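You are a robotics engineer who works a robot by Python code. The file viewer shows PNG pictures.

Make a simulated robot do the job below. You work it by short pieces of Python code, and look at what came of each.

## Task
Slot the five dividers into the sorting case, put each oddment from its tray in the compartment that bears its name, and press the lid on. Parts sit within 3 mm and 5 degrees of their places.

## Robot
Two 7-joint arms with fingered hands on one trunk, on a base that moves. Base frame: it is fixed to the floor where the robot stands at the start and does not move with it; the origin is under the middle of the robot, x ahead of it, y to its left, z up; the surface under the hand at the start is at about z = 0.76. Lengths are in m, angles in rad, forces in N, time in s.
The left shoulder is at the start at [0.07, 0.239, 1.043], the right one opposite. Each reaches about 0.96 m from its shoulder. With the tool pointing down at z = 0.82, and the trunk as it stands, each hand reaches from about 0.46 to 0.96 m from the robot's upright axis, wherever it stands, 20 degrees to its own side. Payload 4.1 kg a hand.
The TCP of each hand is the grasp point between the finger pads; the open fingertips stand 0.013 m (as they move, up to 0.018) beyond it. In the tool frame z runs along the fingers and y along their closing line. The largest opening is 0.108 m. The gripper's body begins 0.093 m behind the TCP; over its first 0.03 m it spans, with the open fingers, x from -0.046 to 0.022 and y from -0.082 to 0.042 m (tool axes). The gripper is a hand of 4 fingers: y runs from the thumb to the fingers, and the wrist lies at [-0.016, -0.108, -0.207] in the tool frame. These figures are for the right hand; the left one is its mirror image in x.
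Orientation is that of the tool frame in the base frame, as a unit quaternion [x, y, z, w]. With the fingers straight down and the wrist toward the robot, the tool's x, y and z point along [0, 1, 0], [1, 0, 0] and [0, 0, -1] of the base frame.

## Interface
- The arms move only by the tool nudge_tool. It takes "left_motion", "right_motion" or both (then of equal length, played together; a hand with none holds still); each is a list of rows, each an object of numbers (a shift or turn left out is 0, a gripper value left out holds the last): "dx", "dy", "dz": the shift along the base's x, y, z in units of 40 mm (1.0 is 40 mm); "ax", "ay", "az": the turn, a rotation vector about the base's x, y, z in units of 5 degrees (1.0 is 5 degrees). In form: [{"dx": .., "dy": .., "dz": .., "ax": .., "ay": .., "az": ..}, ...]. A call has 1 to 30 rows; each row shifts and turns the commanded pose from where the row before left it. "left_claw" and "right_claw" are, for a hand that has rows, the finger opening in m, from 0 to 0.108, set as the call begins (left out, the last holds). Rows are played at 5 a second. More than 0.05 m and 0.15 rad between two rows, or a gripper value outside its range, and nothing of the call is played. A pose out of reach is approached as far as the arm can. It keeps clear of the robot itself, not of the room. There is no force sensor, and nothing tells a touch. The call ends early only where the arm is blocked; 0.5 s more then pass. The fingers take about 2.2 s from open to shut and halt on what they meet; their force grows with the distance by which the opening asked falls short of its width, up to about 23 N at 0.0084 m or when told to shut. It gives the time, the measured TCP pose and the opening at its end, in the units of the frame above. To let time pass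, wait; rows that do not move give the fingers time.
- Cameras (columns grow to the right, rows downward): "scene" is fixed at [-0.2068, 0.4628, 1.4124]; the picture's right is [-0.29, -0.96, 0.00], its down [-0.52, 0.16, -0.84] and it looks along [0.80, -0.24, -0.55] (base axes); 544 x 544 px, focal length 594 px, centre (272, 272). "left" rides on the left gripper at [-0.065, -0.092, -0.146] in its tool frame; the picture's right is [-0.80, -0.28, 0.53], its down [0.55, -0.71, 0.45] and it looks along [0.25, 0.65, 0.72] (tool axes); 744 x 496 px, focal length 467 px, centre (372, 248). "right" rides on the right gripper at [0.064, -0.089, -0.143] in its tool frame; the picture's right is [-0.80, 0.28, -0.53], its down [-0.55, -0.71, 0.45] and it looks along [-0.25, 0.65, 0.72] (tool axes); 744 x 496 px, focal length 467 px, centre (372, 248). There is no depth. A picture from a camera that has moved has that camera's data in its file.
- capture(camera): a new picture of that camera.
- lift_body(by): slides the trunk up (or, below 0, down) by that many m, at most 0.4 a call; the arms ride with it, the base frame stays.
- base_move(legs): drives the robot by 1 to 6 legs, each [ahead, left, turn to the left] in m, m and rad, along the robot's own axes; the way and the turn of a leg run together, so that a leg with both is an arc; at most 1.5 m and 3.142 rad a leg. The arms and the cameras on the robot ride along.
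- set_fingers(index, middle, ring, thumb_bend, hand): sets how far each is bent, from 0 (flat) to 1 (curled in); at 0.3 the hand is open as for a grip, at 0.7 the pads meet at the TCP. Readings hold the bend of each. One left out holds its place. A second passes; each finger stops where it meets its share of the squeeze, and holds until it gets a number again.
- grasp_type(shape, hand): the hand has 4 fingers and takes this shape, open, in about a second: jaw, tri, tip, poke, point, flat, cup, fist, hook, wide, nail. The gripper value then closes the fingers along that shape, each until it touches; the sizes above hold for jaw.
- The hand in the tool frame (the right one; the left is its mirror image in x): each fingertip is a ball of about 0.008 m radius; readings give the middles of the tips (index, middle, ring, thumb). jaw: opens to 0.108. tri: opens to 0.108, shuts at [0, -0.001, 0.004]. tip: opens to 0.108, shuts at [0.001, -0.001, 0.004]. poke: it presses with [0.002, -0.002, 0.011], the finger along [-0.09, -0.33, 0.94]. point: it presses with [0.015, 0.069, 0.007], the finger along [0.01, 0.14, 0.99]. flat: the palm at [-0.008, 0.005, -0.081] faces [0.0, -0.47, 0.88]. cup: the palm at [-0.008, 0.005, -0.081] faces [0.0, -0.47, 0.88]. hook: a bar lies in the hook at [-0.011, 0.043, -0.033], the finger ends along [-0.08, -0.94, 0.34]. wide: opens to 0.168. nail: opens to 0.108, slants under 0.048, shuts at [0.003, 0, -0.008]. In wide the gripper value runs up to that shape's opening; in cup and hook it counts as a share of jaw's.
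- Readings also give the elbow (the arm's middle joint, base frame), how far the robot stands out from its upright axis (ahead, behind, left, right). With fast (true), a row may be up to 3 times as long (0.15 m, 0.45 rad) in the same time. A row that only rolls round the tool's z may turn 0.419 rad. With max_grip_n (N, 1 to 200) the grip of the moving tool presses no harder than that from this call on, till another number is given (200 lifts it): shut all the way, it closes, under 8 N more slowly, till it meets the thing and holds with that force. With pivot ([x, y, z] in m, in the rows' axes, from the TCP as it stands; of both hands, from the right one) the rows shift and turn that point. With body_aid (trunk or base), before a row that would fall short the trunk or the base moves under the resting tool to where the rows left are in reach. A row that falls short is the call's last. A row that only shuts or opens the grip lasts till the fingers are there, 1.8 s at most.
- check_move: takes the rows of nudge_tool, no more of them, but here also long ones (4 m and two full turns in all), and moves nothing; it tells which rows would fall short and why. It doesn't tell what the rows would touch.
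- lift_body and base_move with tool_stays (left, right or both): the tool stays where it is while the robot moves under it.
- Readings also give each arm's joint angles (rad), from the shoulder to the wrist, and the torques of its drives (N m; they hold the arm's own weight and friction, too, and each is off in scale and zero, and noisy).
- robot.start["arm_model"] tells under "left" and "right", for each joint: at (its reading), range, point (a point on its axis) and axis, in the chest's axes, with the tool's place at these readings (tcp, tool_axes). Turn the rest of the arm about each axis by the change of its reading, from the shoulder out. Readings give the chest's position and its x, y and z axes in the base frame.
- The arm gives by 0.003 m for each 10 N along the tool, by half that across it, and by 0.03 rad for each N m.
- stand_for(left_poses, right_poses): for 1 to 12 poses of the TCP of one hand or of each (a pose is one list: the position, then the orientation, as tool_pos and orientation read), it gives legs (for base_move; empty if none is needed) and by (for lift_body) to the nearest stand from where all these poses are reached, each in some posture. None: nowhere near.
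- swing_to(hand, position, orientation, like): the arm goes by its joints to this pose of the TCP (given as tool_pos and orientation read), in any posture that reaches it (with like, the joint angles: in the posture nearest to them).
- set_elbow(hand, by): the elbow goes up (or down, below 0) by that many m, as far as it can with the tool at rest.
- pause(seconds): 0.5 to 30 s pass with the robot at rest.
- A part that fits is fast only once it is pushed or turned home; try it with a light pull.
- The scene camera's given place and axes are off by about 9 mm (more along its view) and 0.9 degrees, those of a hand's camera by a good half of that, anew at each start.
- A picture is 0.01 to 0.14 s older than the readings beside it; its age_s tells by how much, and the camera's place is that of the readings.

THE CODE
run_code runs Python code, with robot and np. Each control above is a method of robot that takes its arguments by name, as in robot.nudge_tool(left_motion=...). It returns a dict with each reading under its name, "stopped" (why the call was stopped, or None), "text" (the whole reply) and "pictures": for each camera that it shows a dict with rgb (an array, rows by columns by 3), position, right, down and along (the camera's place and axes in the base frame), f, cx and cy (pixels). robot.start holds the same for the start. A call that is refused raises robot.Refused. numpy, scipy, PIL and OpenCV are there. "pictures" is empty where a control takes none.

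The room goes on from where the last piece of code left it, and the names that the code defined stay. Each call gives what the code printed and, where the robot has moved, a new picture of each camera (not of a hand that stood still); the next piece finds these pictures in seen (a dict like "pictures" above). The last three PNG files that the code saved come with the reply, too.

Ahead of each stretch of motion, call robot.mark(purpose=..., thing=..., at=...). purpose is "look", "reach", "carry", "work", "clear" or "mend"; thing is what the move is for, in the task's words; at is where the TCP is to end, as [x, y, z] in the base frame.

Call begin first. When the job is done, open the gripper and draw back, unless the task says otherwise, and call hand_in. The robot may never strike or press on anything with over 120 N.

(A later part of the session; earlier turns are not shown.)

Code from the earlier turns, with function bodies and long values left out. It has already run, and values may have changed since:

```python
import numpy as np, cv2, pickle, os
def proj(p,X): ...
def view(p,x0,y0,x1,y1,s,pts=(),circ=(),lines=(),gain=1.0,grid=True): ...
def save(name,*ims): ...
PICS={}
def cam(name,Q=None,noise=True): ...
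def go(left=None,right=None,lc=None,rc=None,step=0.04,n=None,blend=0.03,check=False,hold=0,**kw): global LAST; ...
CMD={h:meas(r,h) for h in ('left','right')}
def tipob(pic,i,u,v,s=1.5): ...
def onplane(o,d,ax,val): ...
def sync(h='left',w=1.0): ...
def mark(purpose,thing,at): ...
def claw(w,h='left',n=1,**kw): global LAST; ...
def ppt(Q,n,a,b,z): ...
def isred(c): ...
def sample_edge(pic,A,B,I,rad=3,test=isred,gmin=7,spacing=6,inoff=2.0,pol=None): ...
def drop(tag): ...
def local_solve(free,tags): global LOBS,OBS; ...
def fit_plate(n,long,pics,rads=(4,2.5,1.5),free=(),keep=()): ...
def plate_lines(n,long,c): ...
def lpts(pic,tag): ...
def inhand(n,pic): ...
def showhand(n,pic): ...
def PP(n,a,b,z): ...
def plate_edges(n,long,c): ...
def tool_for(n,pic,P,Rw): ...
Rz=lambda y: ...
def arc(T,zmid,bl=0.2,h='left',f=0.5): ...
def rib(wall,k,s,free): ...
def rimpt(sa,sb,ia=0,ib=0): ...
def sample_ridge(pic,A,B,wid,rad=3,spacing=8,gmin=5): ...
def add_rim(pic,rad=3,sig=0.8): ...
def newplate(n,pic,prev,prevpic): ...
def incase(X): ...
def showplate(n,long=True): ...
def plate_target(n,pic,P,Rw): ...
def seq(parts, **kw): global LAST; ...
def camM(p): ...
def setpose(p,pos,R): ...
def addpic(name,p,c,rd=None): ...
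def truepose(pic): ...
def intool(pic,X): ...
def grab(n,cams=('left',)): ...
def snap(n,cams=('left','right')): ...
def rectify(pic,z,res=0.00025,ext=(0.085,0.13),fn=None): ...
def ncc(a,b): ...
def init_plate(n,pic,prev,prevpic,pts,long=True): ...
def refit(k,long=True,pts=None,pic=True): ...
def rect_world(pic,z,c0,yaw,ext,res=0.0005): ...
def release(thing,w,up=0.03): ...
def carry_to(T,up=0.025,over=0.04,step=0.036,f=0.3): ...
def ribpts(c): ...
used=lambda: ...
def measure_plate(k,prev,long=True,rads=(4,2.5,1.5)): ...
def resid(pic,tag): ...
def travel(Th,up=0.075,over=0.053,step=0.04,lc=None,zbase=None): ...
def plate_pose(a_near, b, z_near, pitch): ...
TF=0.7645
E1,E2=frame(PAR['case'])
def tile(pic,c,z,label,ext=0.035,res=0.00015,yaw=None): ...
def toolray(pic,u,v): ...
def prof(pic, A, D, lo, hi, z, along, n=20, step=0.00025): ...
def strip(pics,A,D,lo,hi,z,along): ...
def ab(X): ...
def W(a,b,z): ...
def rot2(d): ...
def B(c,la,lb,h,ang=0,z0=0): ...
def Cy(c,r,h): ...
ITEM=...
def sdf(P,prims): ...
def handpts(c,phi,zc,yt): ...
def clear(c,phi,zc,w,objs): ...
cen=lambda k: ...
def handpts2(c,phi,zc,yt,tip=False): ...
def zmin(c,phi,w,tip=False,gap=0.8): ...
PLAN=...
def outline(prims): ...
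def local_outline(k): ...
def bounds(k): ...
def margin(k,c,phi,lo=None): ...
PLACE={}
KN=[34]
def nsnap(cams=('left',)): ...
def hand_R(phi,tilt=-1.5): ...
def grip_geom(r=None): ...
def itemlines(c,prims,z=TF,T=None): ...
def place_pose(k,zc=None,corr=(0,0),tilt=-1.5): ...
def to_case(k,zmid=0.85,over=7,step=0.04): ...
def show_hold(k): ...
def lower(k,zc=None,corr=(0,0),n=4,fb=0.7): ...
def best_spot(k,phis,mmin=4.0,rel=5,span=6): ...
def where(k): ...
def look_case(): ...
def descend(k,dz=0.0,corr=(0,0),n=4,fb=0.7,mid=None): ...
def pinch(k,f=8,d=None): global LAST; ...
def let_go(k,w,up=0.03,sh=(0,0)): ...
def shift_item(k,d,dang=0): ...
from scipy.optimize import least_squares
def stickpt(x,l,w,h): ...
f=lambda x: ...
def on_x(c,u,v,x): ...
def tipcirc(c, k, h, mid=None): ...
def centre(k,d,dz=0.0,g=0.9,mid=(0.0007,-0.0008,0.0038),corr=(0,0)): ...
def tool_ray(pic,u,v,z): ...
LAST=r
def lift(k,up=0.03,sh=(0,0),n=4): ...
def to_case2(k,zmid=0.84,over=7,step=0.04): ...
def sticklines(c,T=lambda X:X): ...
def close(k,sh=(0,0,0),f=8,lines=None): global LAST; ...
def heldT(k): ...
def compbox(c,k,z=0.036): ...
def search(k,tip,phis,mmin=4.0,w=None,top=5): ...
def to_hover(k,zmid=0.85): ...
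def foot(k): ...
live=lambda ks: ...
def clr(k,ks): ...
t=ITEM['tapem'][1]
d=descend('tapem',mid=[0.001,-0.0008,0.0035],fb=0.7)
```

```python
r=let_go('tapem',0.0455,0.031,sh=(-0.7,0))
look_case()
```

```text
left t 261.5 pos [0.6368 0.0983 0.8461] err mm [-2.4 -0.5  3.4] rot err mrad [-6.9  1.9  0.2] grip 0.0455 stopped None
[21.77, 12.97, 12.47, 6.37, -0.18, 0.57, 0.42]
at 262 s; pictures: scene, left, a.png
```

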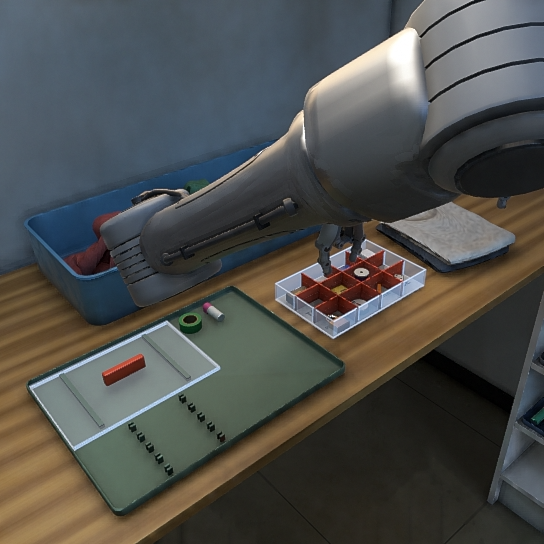

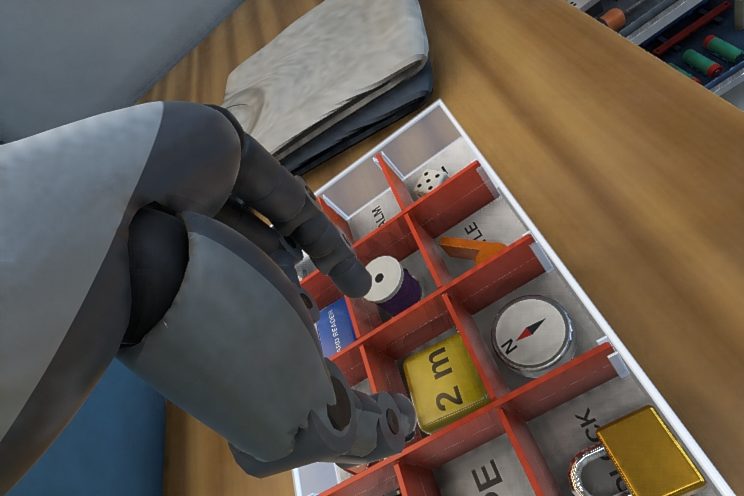

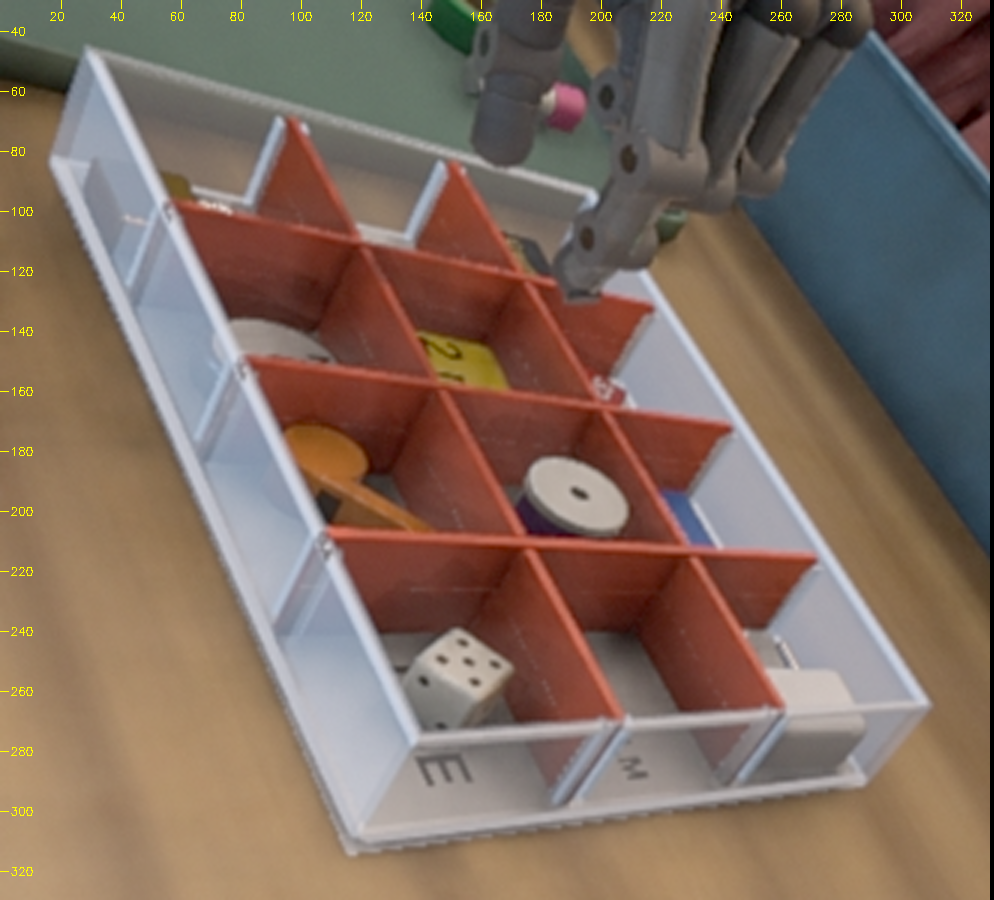

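```python
PLAN['tape']=((0,0),0,12.5,46); PLACE['tape']=(0,np.array([0,89.0]),3.5,43.0)
to_hover('tape',zmid=0.848)
```

```text
left t 265.3 pos [0.6391 0.3752 0.8019] err mm [-2.7 -2.1 -0.6] rot err mrad [-0.1 -4.1 -5.4] grip 0.0455 stopped None
[[0.0003, 0.0297, 0.0032], [0.0089, -0.0041, -0.0508], [0.0268, -0.0081, -0.0604], [0.003, -0.0305, 0.0029]]
at 265 s; pictures: scene, left, a.png
```

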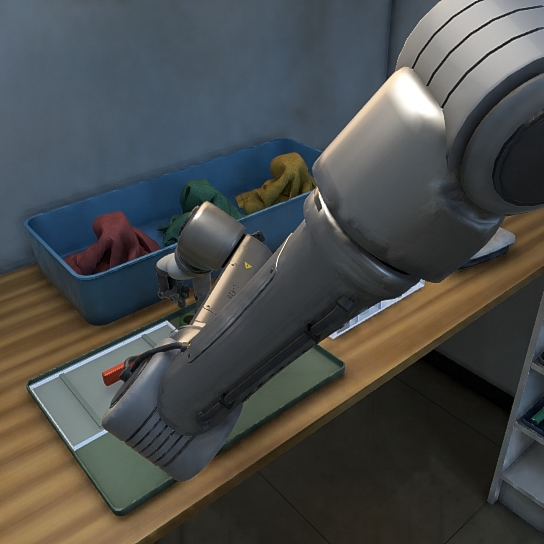

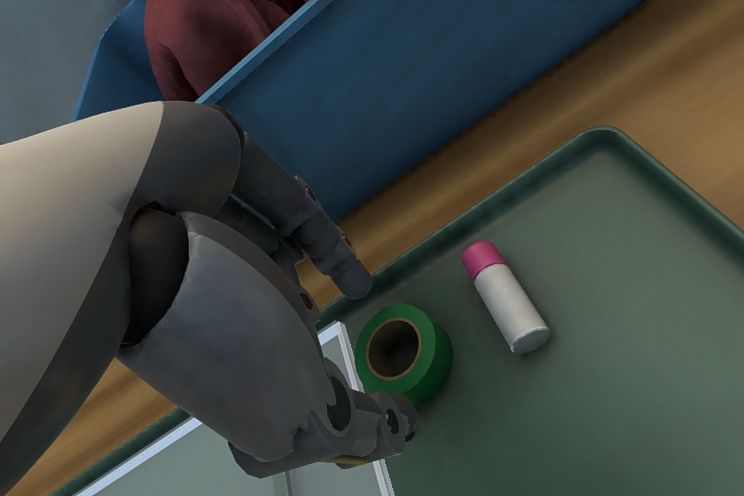

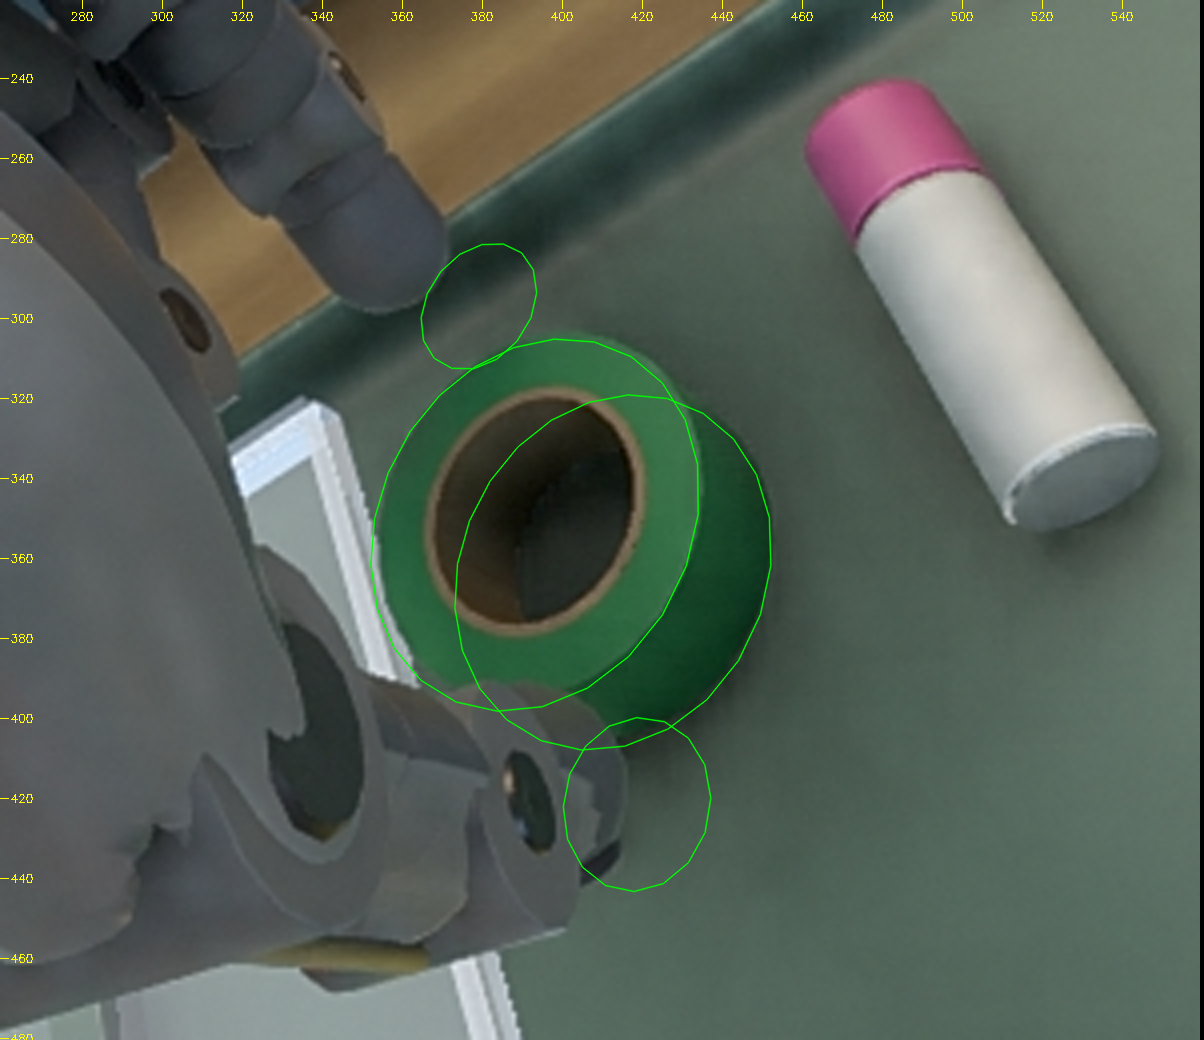

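```python
shift_item('tape',(1.0,-0.3))
d=descend('tape',mid=[0.0012,-0.0008,0.0033],fb=0.8)
n=nsnap(); 
def ringfit(pic):
    c=cam(pic); im=PICS[pic]['rgb'].astype(float); q=proj(c,W(*cen('tape'),TF+0.017)); pts=[]
    for t in np.linspace(0,2*np.pi,48,endpoint=False):
        rs=np.arange(10,17,0.2); X=np.array([W(*(cen('tape')+r*np.array([np.cos(t),np.sin(t)])),TF+0.017) for r in rs]); Q=proj(c,X)
        col=np.array([cv2.getRectSubPix(im.astype(np.float32),(1,1),(float(x),float(y)))[0,0] for x,y in Q]); g=(col[:,1]-col[:,0])/(col.sum(1)+10)
        if g[-1]>0.12 and g.min()<0.0:
            i=np.max(np.where(g<0.08)[0]); pts.append(ab(X[i]))
    P=np.array(pts); s=least_squares(lambda x:np.linalg.norm(P-x[:2],axis=1)-x[2],[*cen('tape'),13],loss='soft_l1',f_scale=0.3)
    return s.x,len(P),(intool(pic,W(*s.x[:2],TF+0.017))*1000).round(1)
print(ringfit('l%d'%(n-1)),ringfit('l%d'%n),grip_geom())
save('a.png',view(cam('l%d'%n),280,250,540,470,4,lines=itemlines(cam('l%d'%n),ITEM['tape']),gain=1.3))
```

```text
left t 266.4 pos [0.6419 0.3772 0.7814] err mm [-4.2 -1.   0.8] rot err mrad [-0.1 -4.1 -5.4] grip 0.0455 stopped None
pinch off by [-1.6  1.4] height 13.6
(array([112.5479, 287.0301,  13.4035]), 48, array([ 0.7,  3. , 21.8])) (array([112.3923, 287.8371,  13.4564]), 44, array([ 1.2, -0.1,  0.3])) (array([ 0.0016, -0.0004,  0.003 ]), array([[ 0.0003,  0.0297,  0.0032],
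       [ 0.003 , -0.0305,  0.0029]]))
at 266 s; pictures: scene, left, a.png
```

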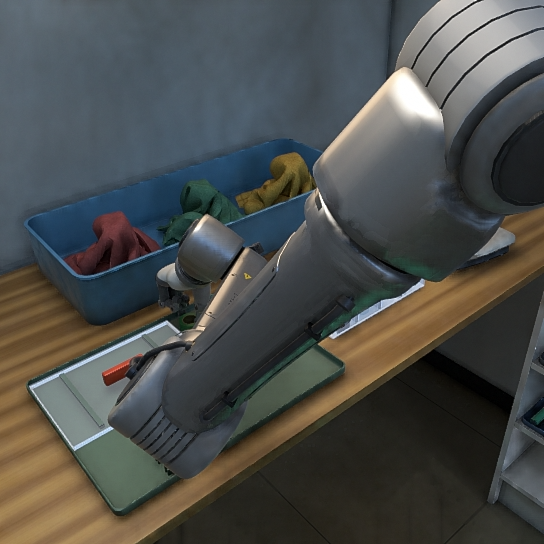

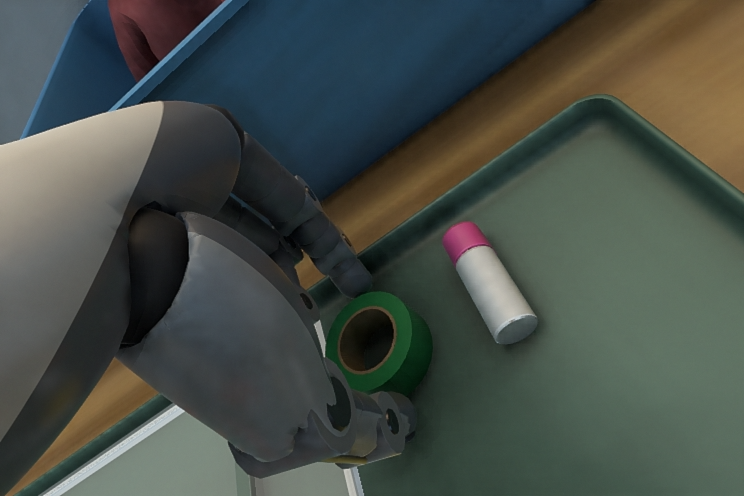

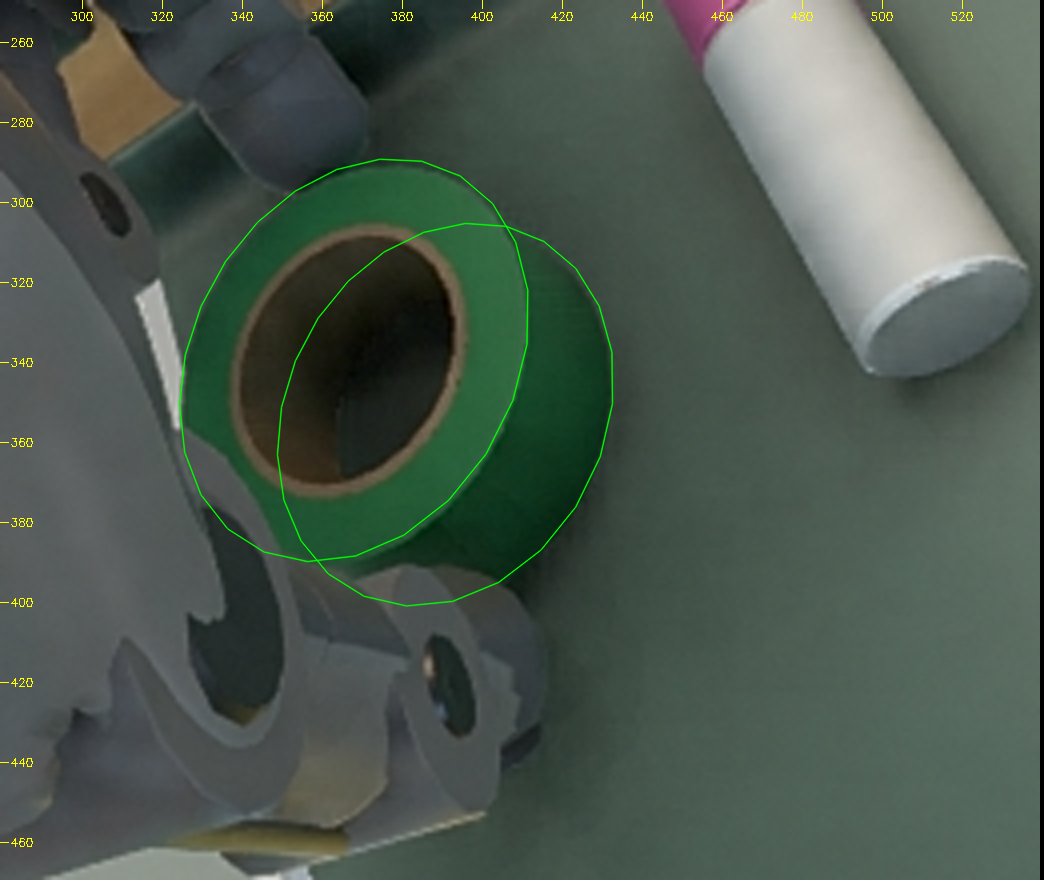

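```python
close('tape',(0,0,-1.3),f=9)
if 0.031<LAST['left_grip_width']<0.042:
    to_case('tape',zmid=0.84,step=0.038); where('tape'); foot('tape')
```

```text
left t 267.7 pos [0.6429 0.3774 0.7808] err mm [-3.2 -0.8  1.5] rot err mrad [-0.1 -4.1 -5.4] grip 0.036 stopped None
[[-0.0009, 0.0252, 0.0044], [0.0092, -0.004, -0.0569], [0.027, -0.007, -0.0647], [0.0025, -0.0245, 0.003]] [14.72, 16.23, 9.81, 8.91, -0.73, 0.39, 0.47]
left t 270.4 pos [0.6142 0.1459 0.8239] err mm [-2.4 -3.7  0. ] rot err mrad [ 1.  -2.5 -5.3] grip 0.0349 stopped None
[[0.0005, 0.025, 0.0029], [0.0088, -0.0032, -0.0619], [0.0271, -0.0051, -0.0695], [0.0021, -0.0255, 0.0027]]
pinch at [-4.2 87.1] want [ 0. 89.] height over floor 55.5
outline a -24.0 15.9 b 65.8 105.7 bounds ((-23.5, 23.5), (61.1, 119.4))
at 270 s; pictures: scene, left, a.png
```

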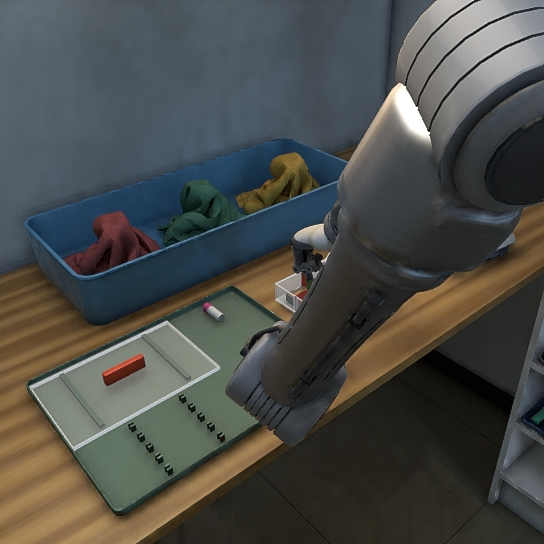

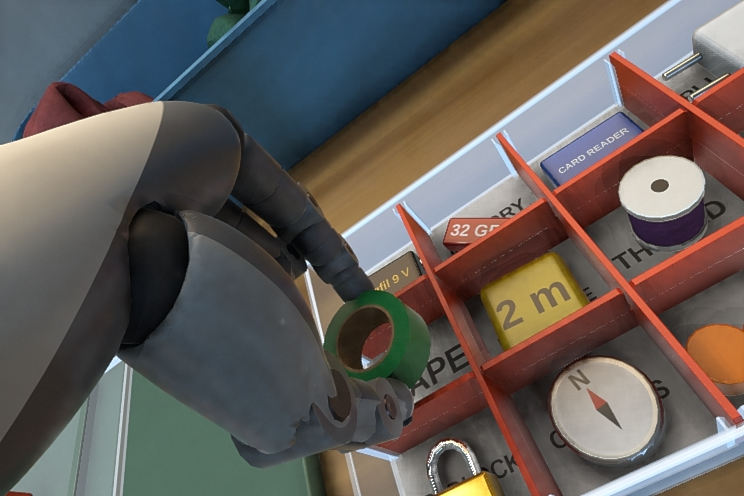

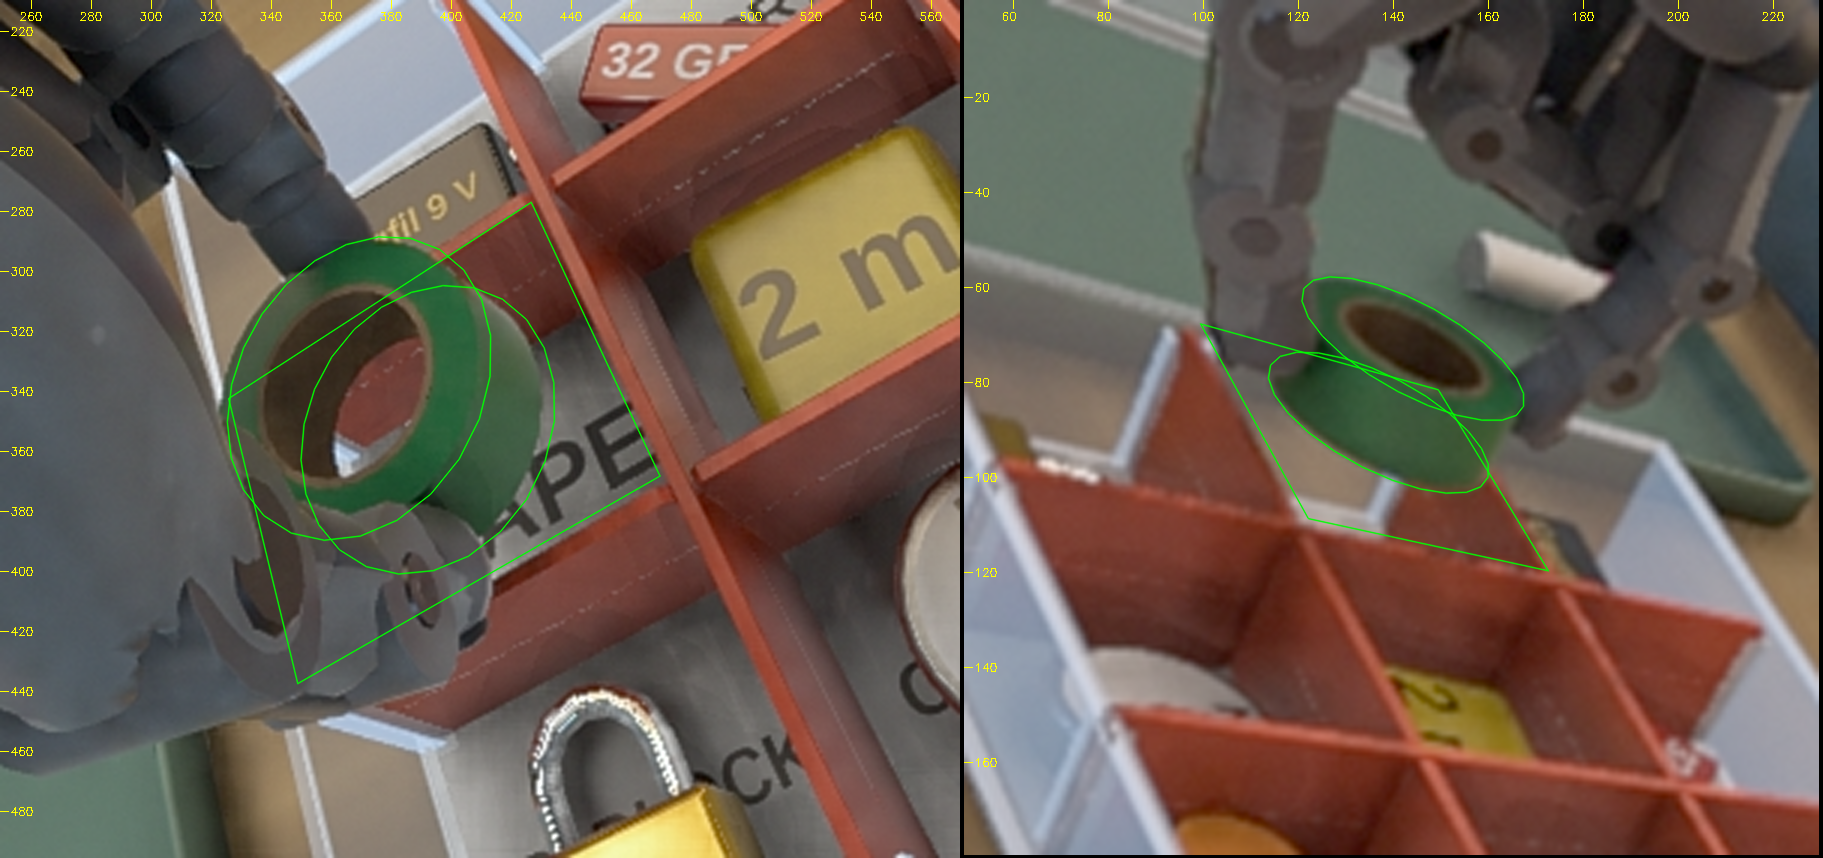

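```python
k='tape'; p,R=CMD['left']; s=np.r_[(3.4*E1+2.5*E2)[:2]/1000,0]
r=go(left=[(p+s+[0,0,-0.004],R,0.004),(p+s+[0,0,-0.0115],R)],n=4); where(k); foot(k); show_hold(k)
```

```text
left t 271.7 pos [0.6158 0.15   0.814 ] err mm [-2.9 -3.2  1.6] rot err mrad [-0.1 -4.1 -5.4] grip 0.0349 stopped None
pinch at [-1.1 90.2] want [ 0. 89.] height over floor 45.6
outline a -20.9 19.0 b 69.0 108.9 bounds ((-23.5, 23.5), (61.1, 119.4))
at 272 s; pictures: scene, left, a.png
```

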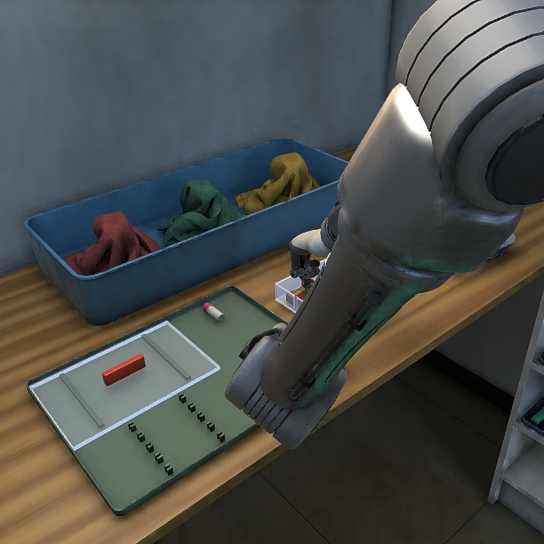

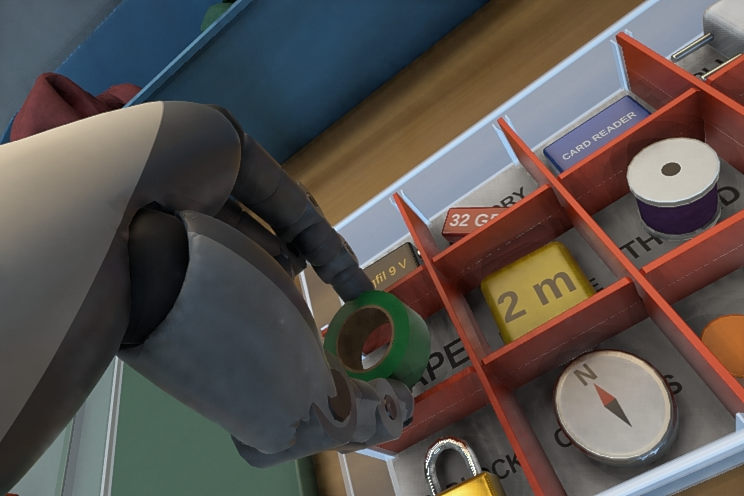

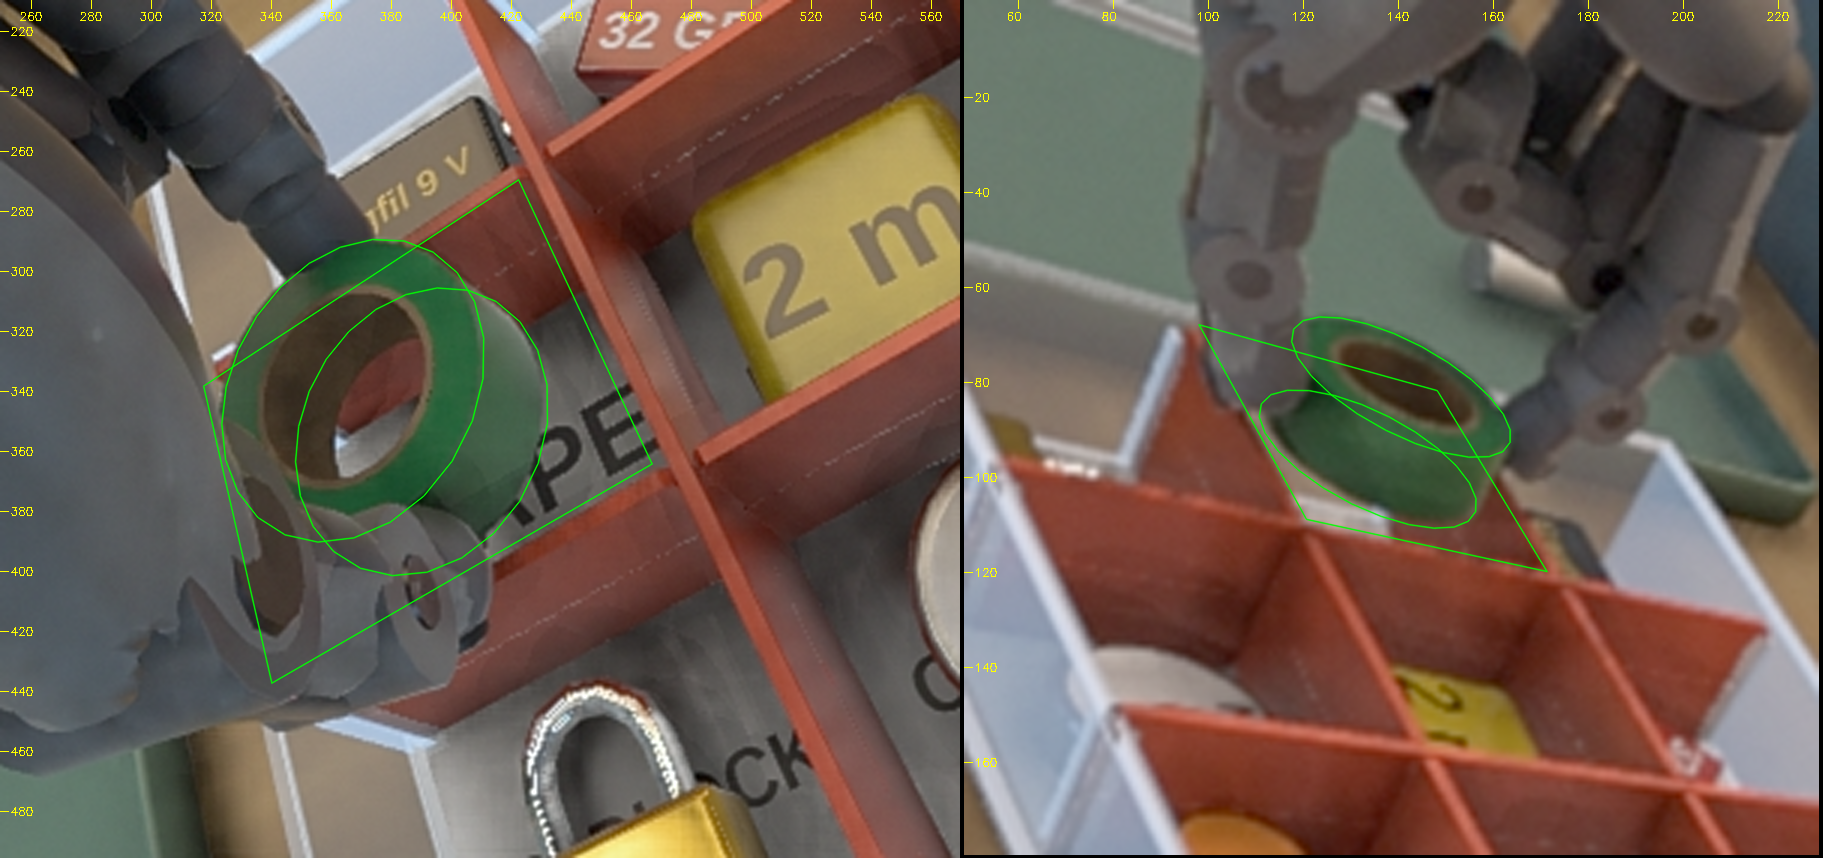

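```python
p,R=CMD['left']; mark('clear','tape',p+[0,0,0.03])
r=seq([([(p+[0,0,-0.0018],None)],1),([(p+[0,0,-0.0016],None)],1),([(p+[0,0,0.03],None)],3)],left_claw=0.045)
look_case()
```

```text
left t 273.1 pos [0.616  0.1509 0.8446] err mm [-2.7 -2.3  2.2] rot err mrad [-1.2 -5.8 -6.5] grip 0.044 stopped None
[16.31, 4.46, 6.95, 9.62, -0.73, 0.29, 0.49]
at 273 s; pictures: scene, left, a.png
```

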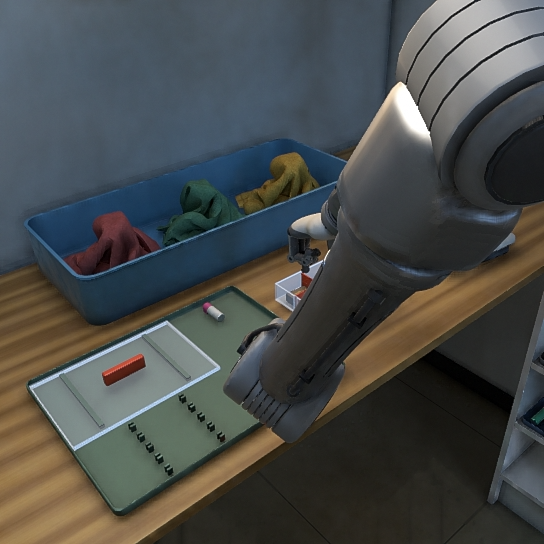

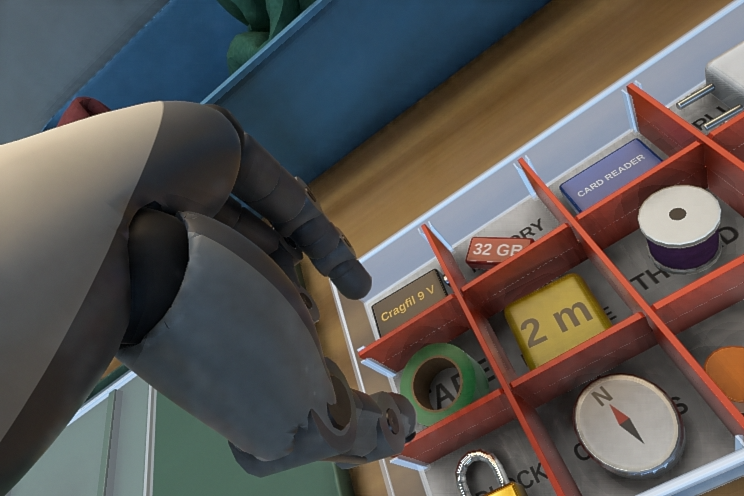

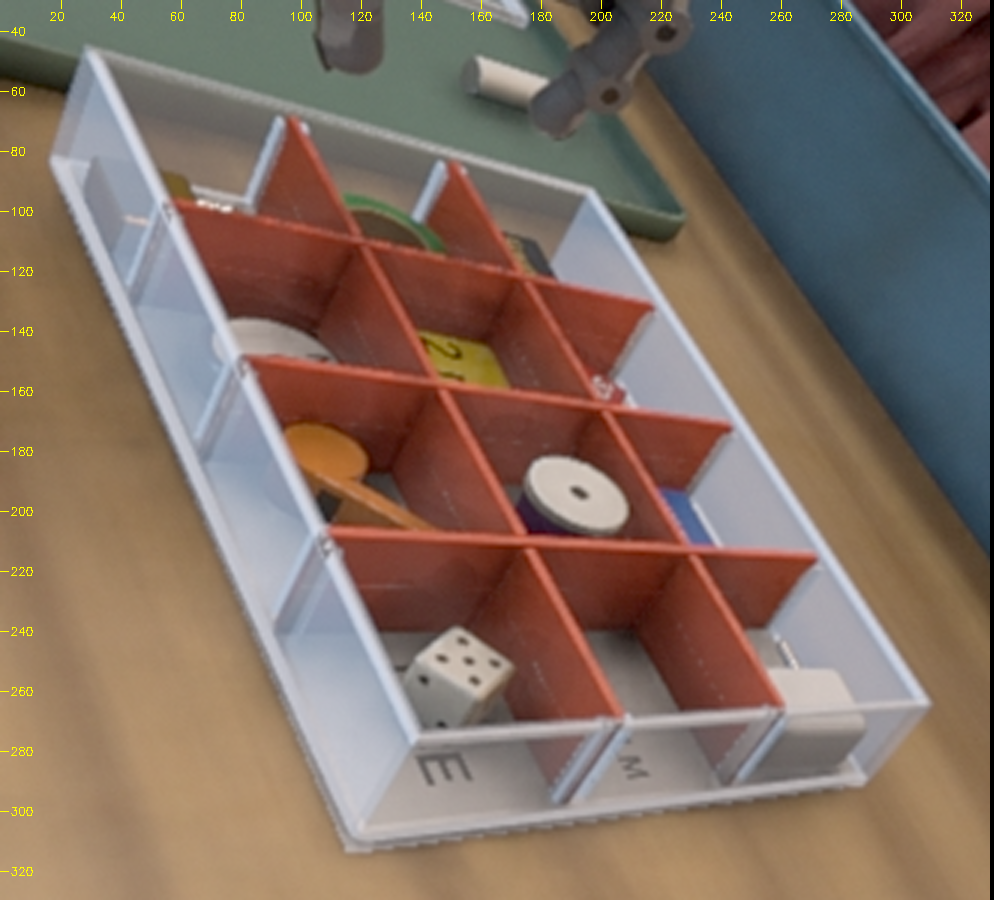

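```python
PLAN['balm']=((0.3,0),-90,9,23)
to_hover('balm',zmid=0.846)
c_=cam('l%d'%(KN[0]-6)); print(KN[0])
for m in range(KN[0]-8,KN[0]):
    c_=cam('l%d'%m); q=proj(c_,W(*cen('balm'),TF+0.008))
    if 400<q[0]<600 and 200<q[1]<400: print(m,q); pb=m
c_=cam('l%d'%pb); save('b.png',view(c_,420,200,580,370,5,lines=itemlines(c_,[('b',cen('balm'),22.5,8,8,8,0)]),gain=1.2))
```

```text
left t 277.3 pos [0.6599 0.3288 0.8013] err mm [-1.6 -2.3 -0.2] rot err mrad [-1.   3.1  0.2] grip 0.0234 stopped None
[[0.0, 0.0179, 0.0036], [0.0101, -0.0043, -0.0515], [0.0268, -0.007, -0.0589], [0.0011, -0.0197, 0.0034]]
104
98 [502.8439 295.914 ]
99 [487.7737 279.9277]
100 [486.7166 278.5796]
at 277 s; pictures: scene, left, a.png, b.png
```

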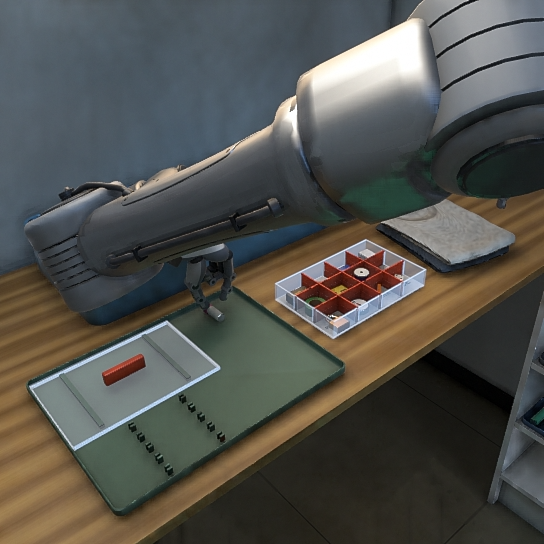

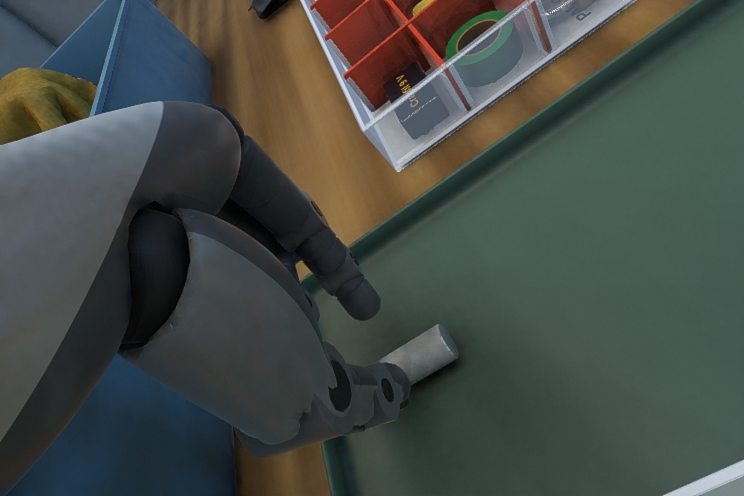

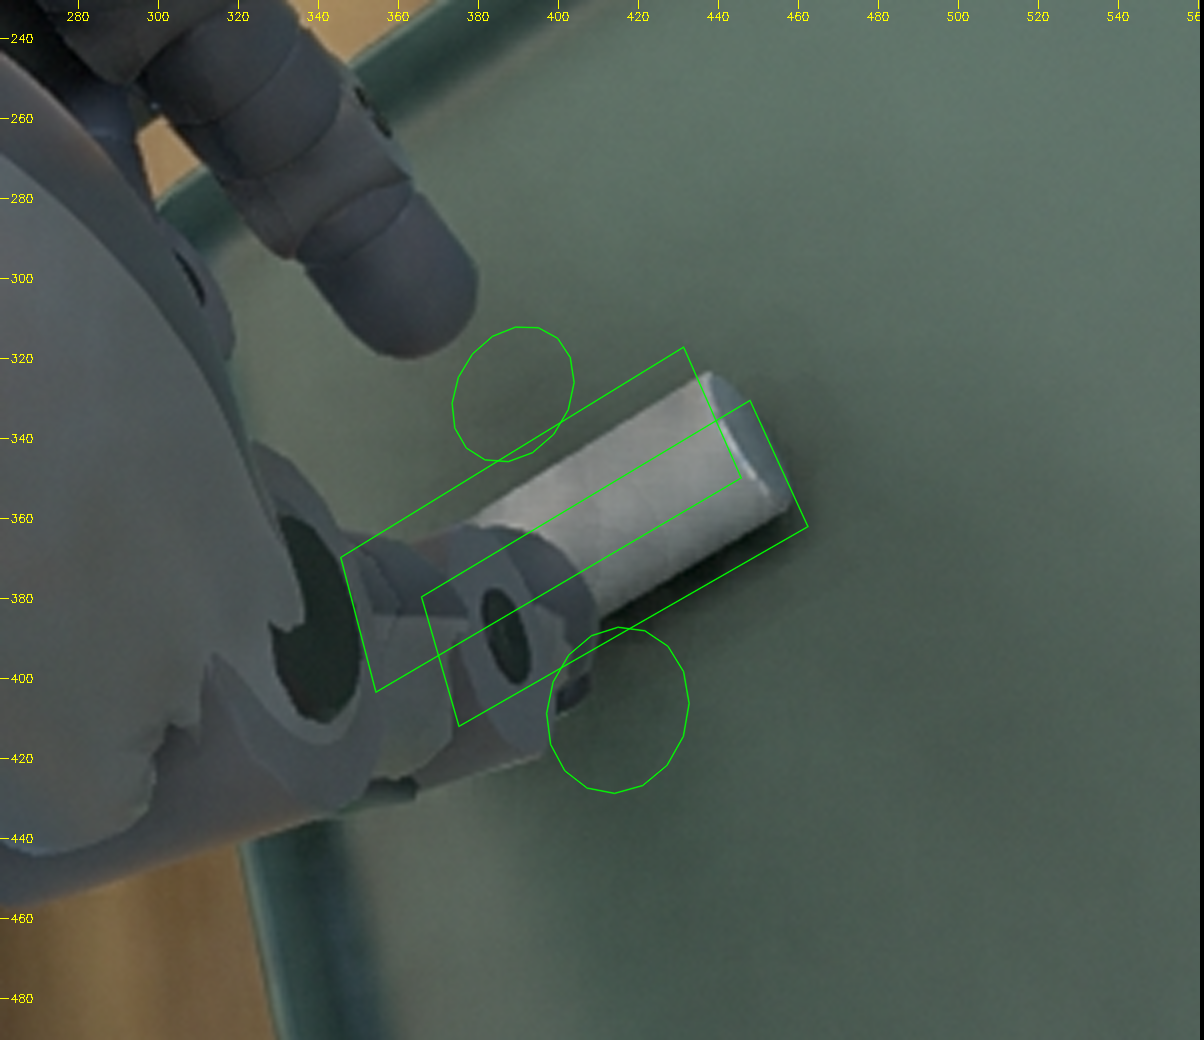

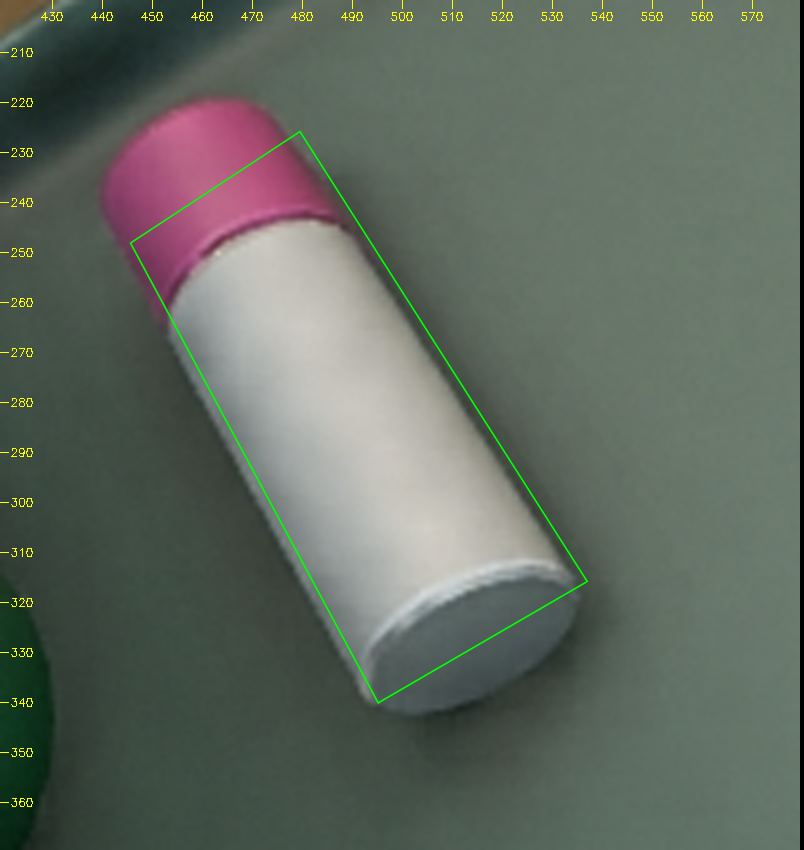

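```python
shift_item('balm',(0.2,0.3))
d=descend('balm',dz=-0.0016,mid=[0.0002,-0.0012,0.0035],fb=0.6); print(LAST['left_joint torques'])
if np.linalg.norm(d)<2.5:
    close('balm',(-0.5*d[0],-0.5*d[1],0) if np.linalg.norm(d)>1.5 else (0,0,0),f=8)
    if LAST['left_grip_width']>0.008: lift('balm',0.024)
```

```text
left t 278.5 pos [0.66   0.3291 0.7783] err mm [-2.7 -2.6  2.8] rot err mrad [-1.   3.1  0.2] grip 0.0235 stopped None
pinch off by [-2.1 -0.4] height 10.3
[21.1, 19.59, 10.06, 4.87, 0.15, 0.27, 0.53]
left t 279.7 pos [0.6611 0.3312 0.7765] err mm [-2.5 -1.1  1. ] rot err mrad [-0.6  1.1  0.3] grip 0.0131 stopped None
[[-0.0023, 0.0112, 0.0031], [0.0091, -0.0043, -0.0538], [0.0273, -0.0069, -0.0615], [-0.0005, -0.0163, 0.0034]] [19.69, 17.91, 9.96, 4.73, 0.25, 0.34, 0.4]
left t 280.9 pos [0.6609 0.3288 0.8013] err mm [-2.7 -3.5  1.8] rot err mrad [-1.   3.1  0.2] grip 0.0119 stopped None
[[-0.0015, 0.0109, 0.0045], [0.0088, -0.002, -0.0627], [0.0281, -0.0043, -0.0716], [-0.0005, -0.0163, 0.0034]]
at 281 s; pictures: scene, left, a.png
```

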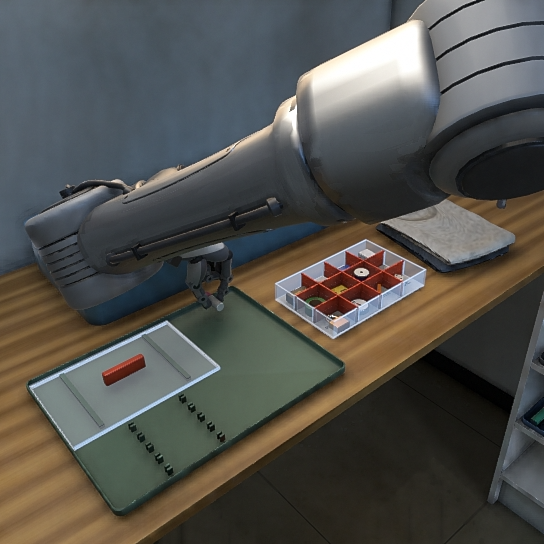

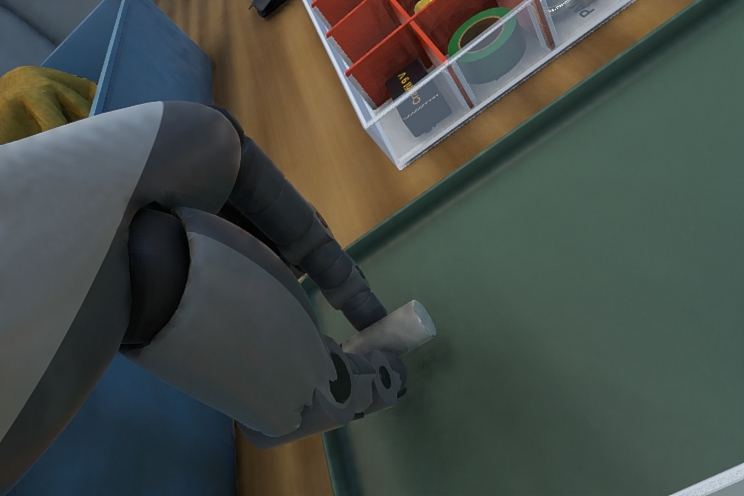

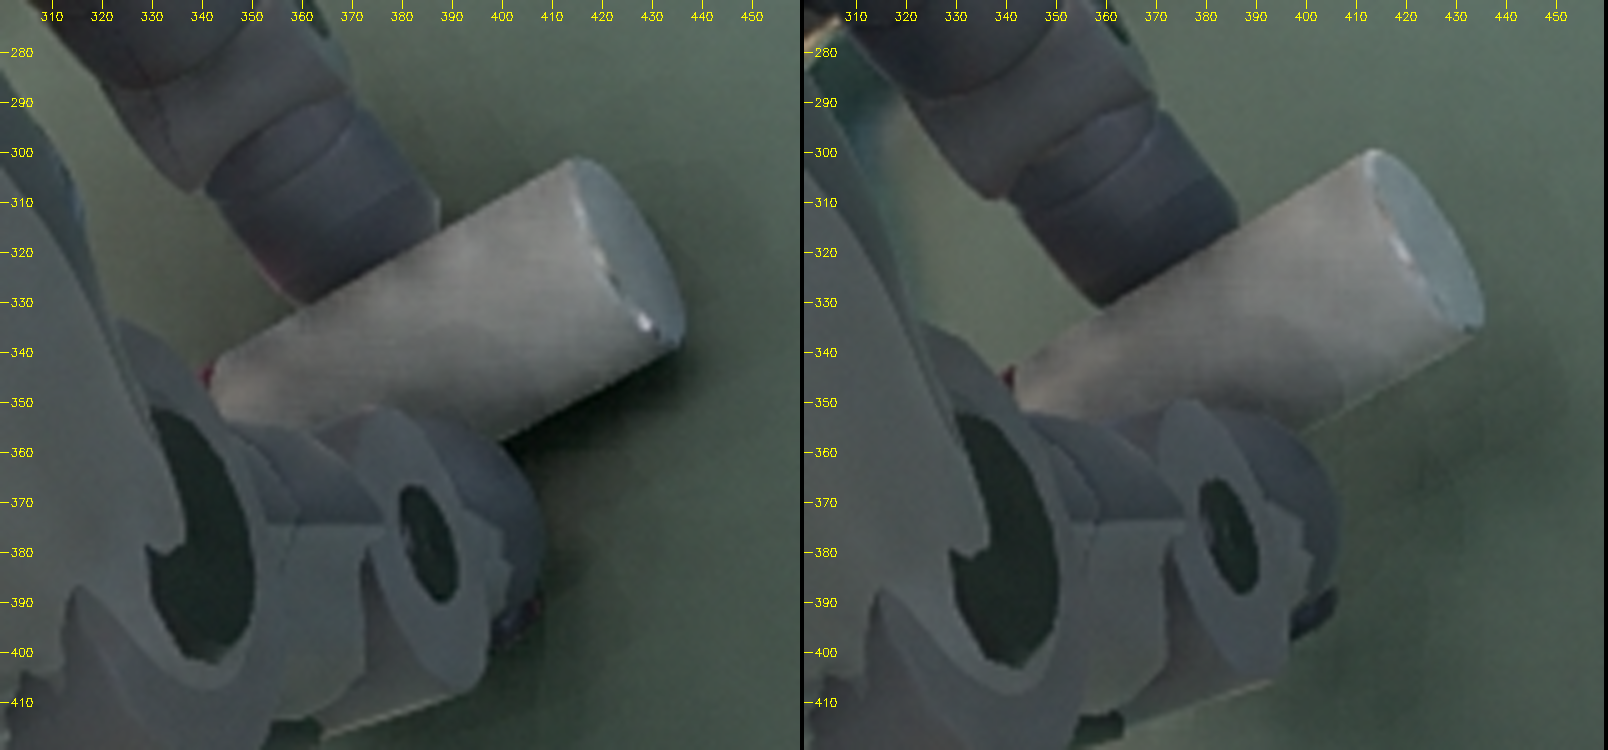

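```python
shift_item('balm',(0,1.3))
to_case2('balm',zmid=0.834); foot('balm')
```

```text
left t 284.4 pos [ 0.6871 -0.0167  0.8225] err mm [-2.4 -3.   1.8] rot err mrad [-4.   0.9 -4.8] grip 0.0122 stopped None
[[-0.0015, 0.0109, 0.0045], [0.0088, -0.002, -0.0627], [0.0281, -0.0043, -0.0716], [-0.0002, -0.0156, 0.0021]]
pinch at [ -3.1 -92. ] want [  0.  -90.2] height over floor 53.5
outline a -20.0 16.5 b -115.1 -68.1 bounds ((-23.5, 23.5), (-119.4, -61.1))
at 284 s; pictures: scene, left, a.png
```

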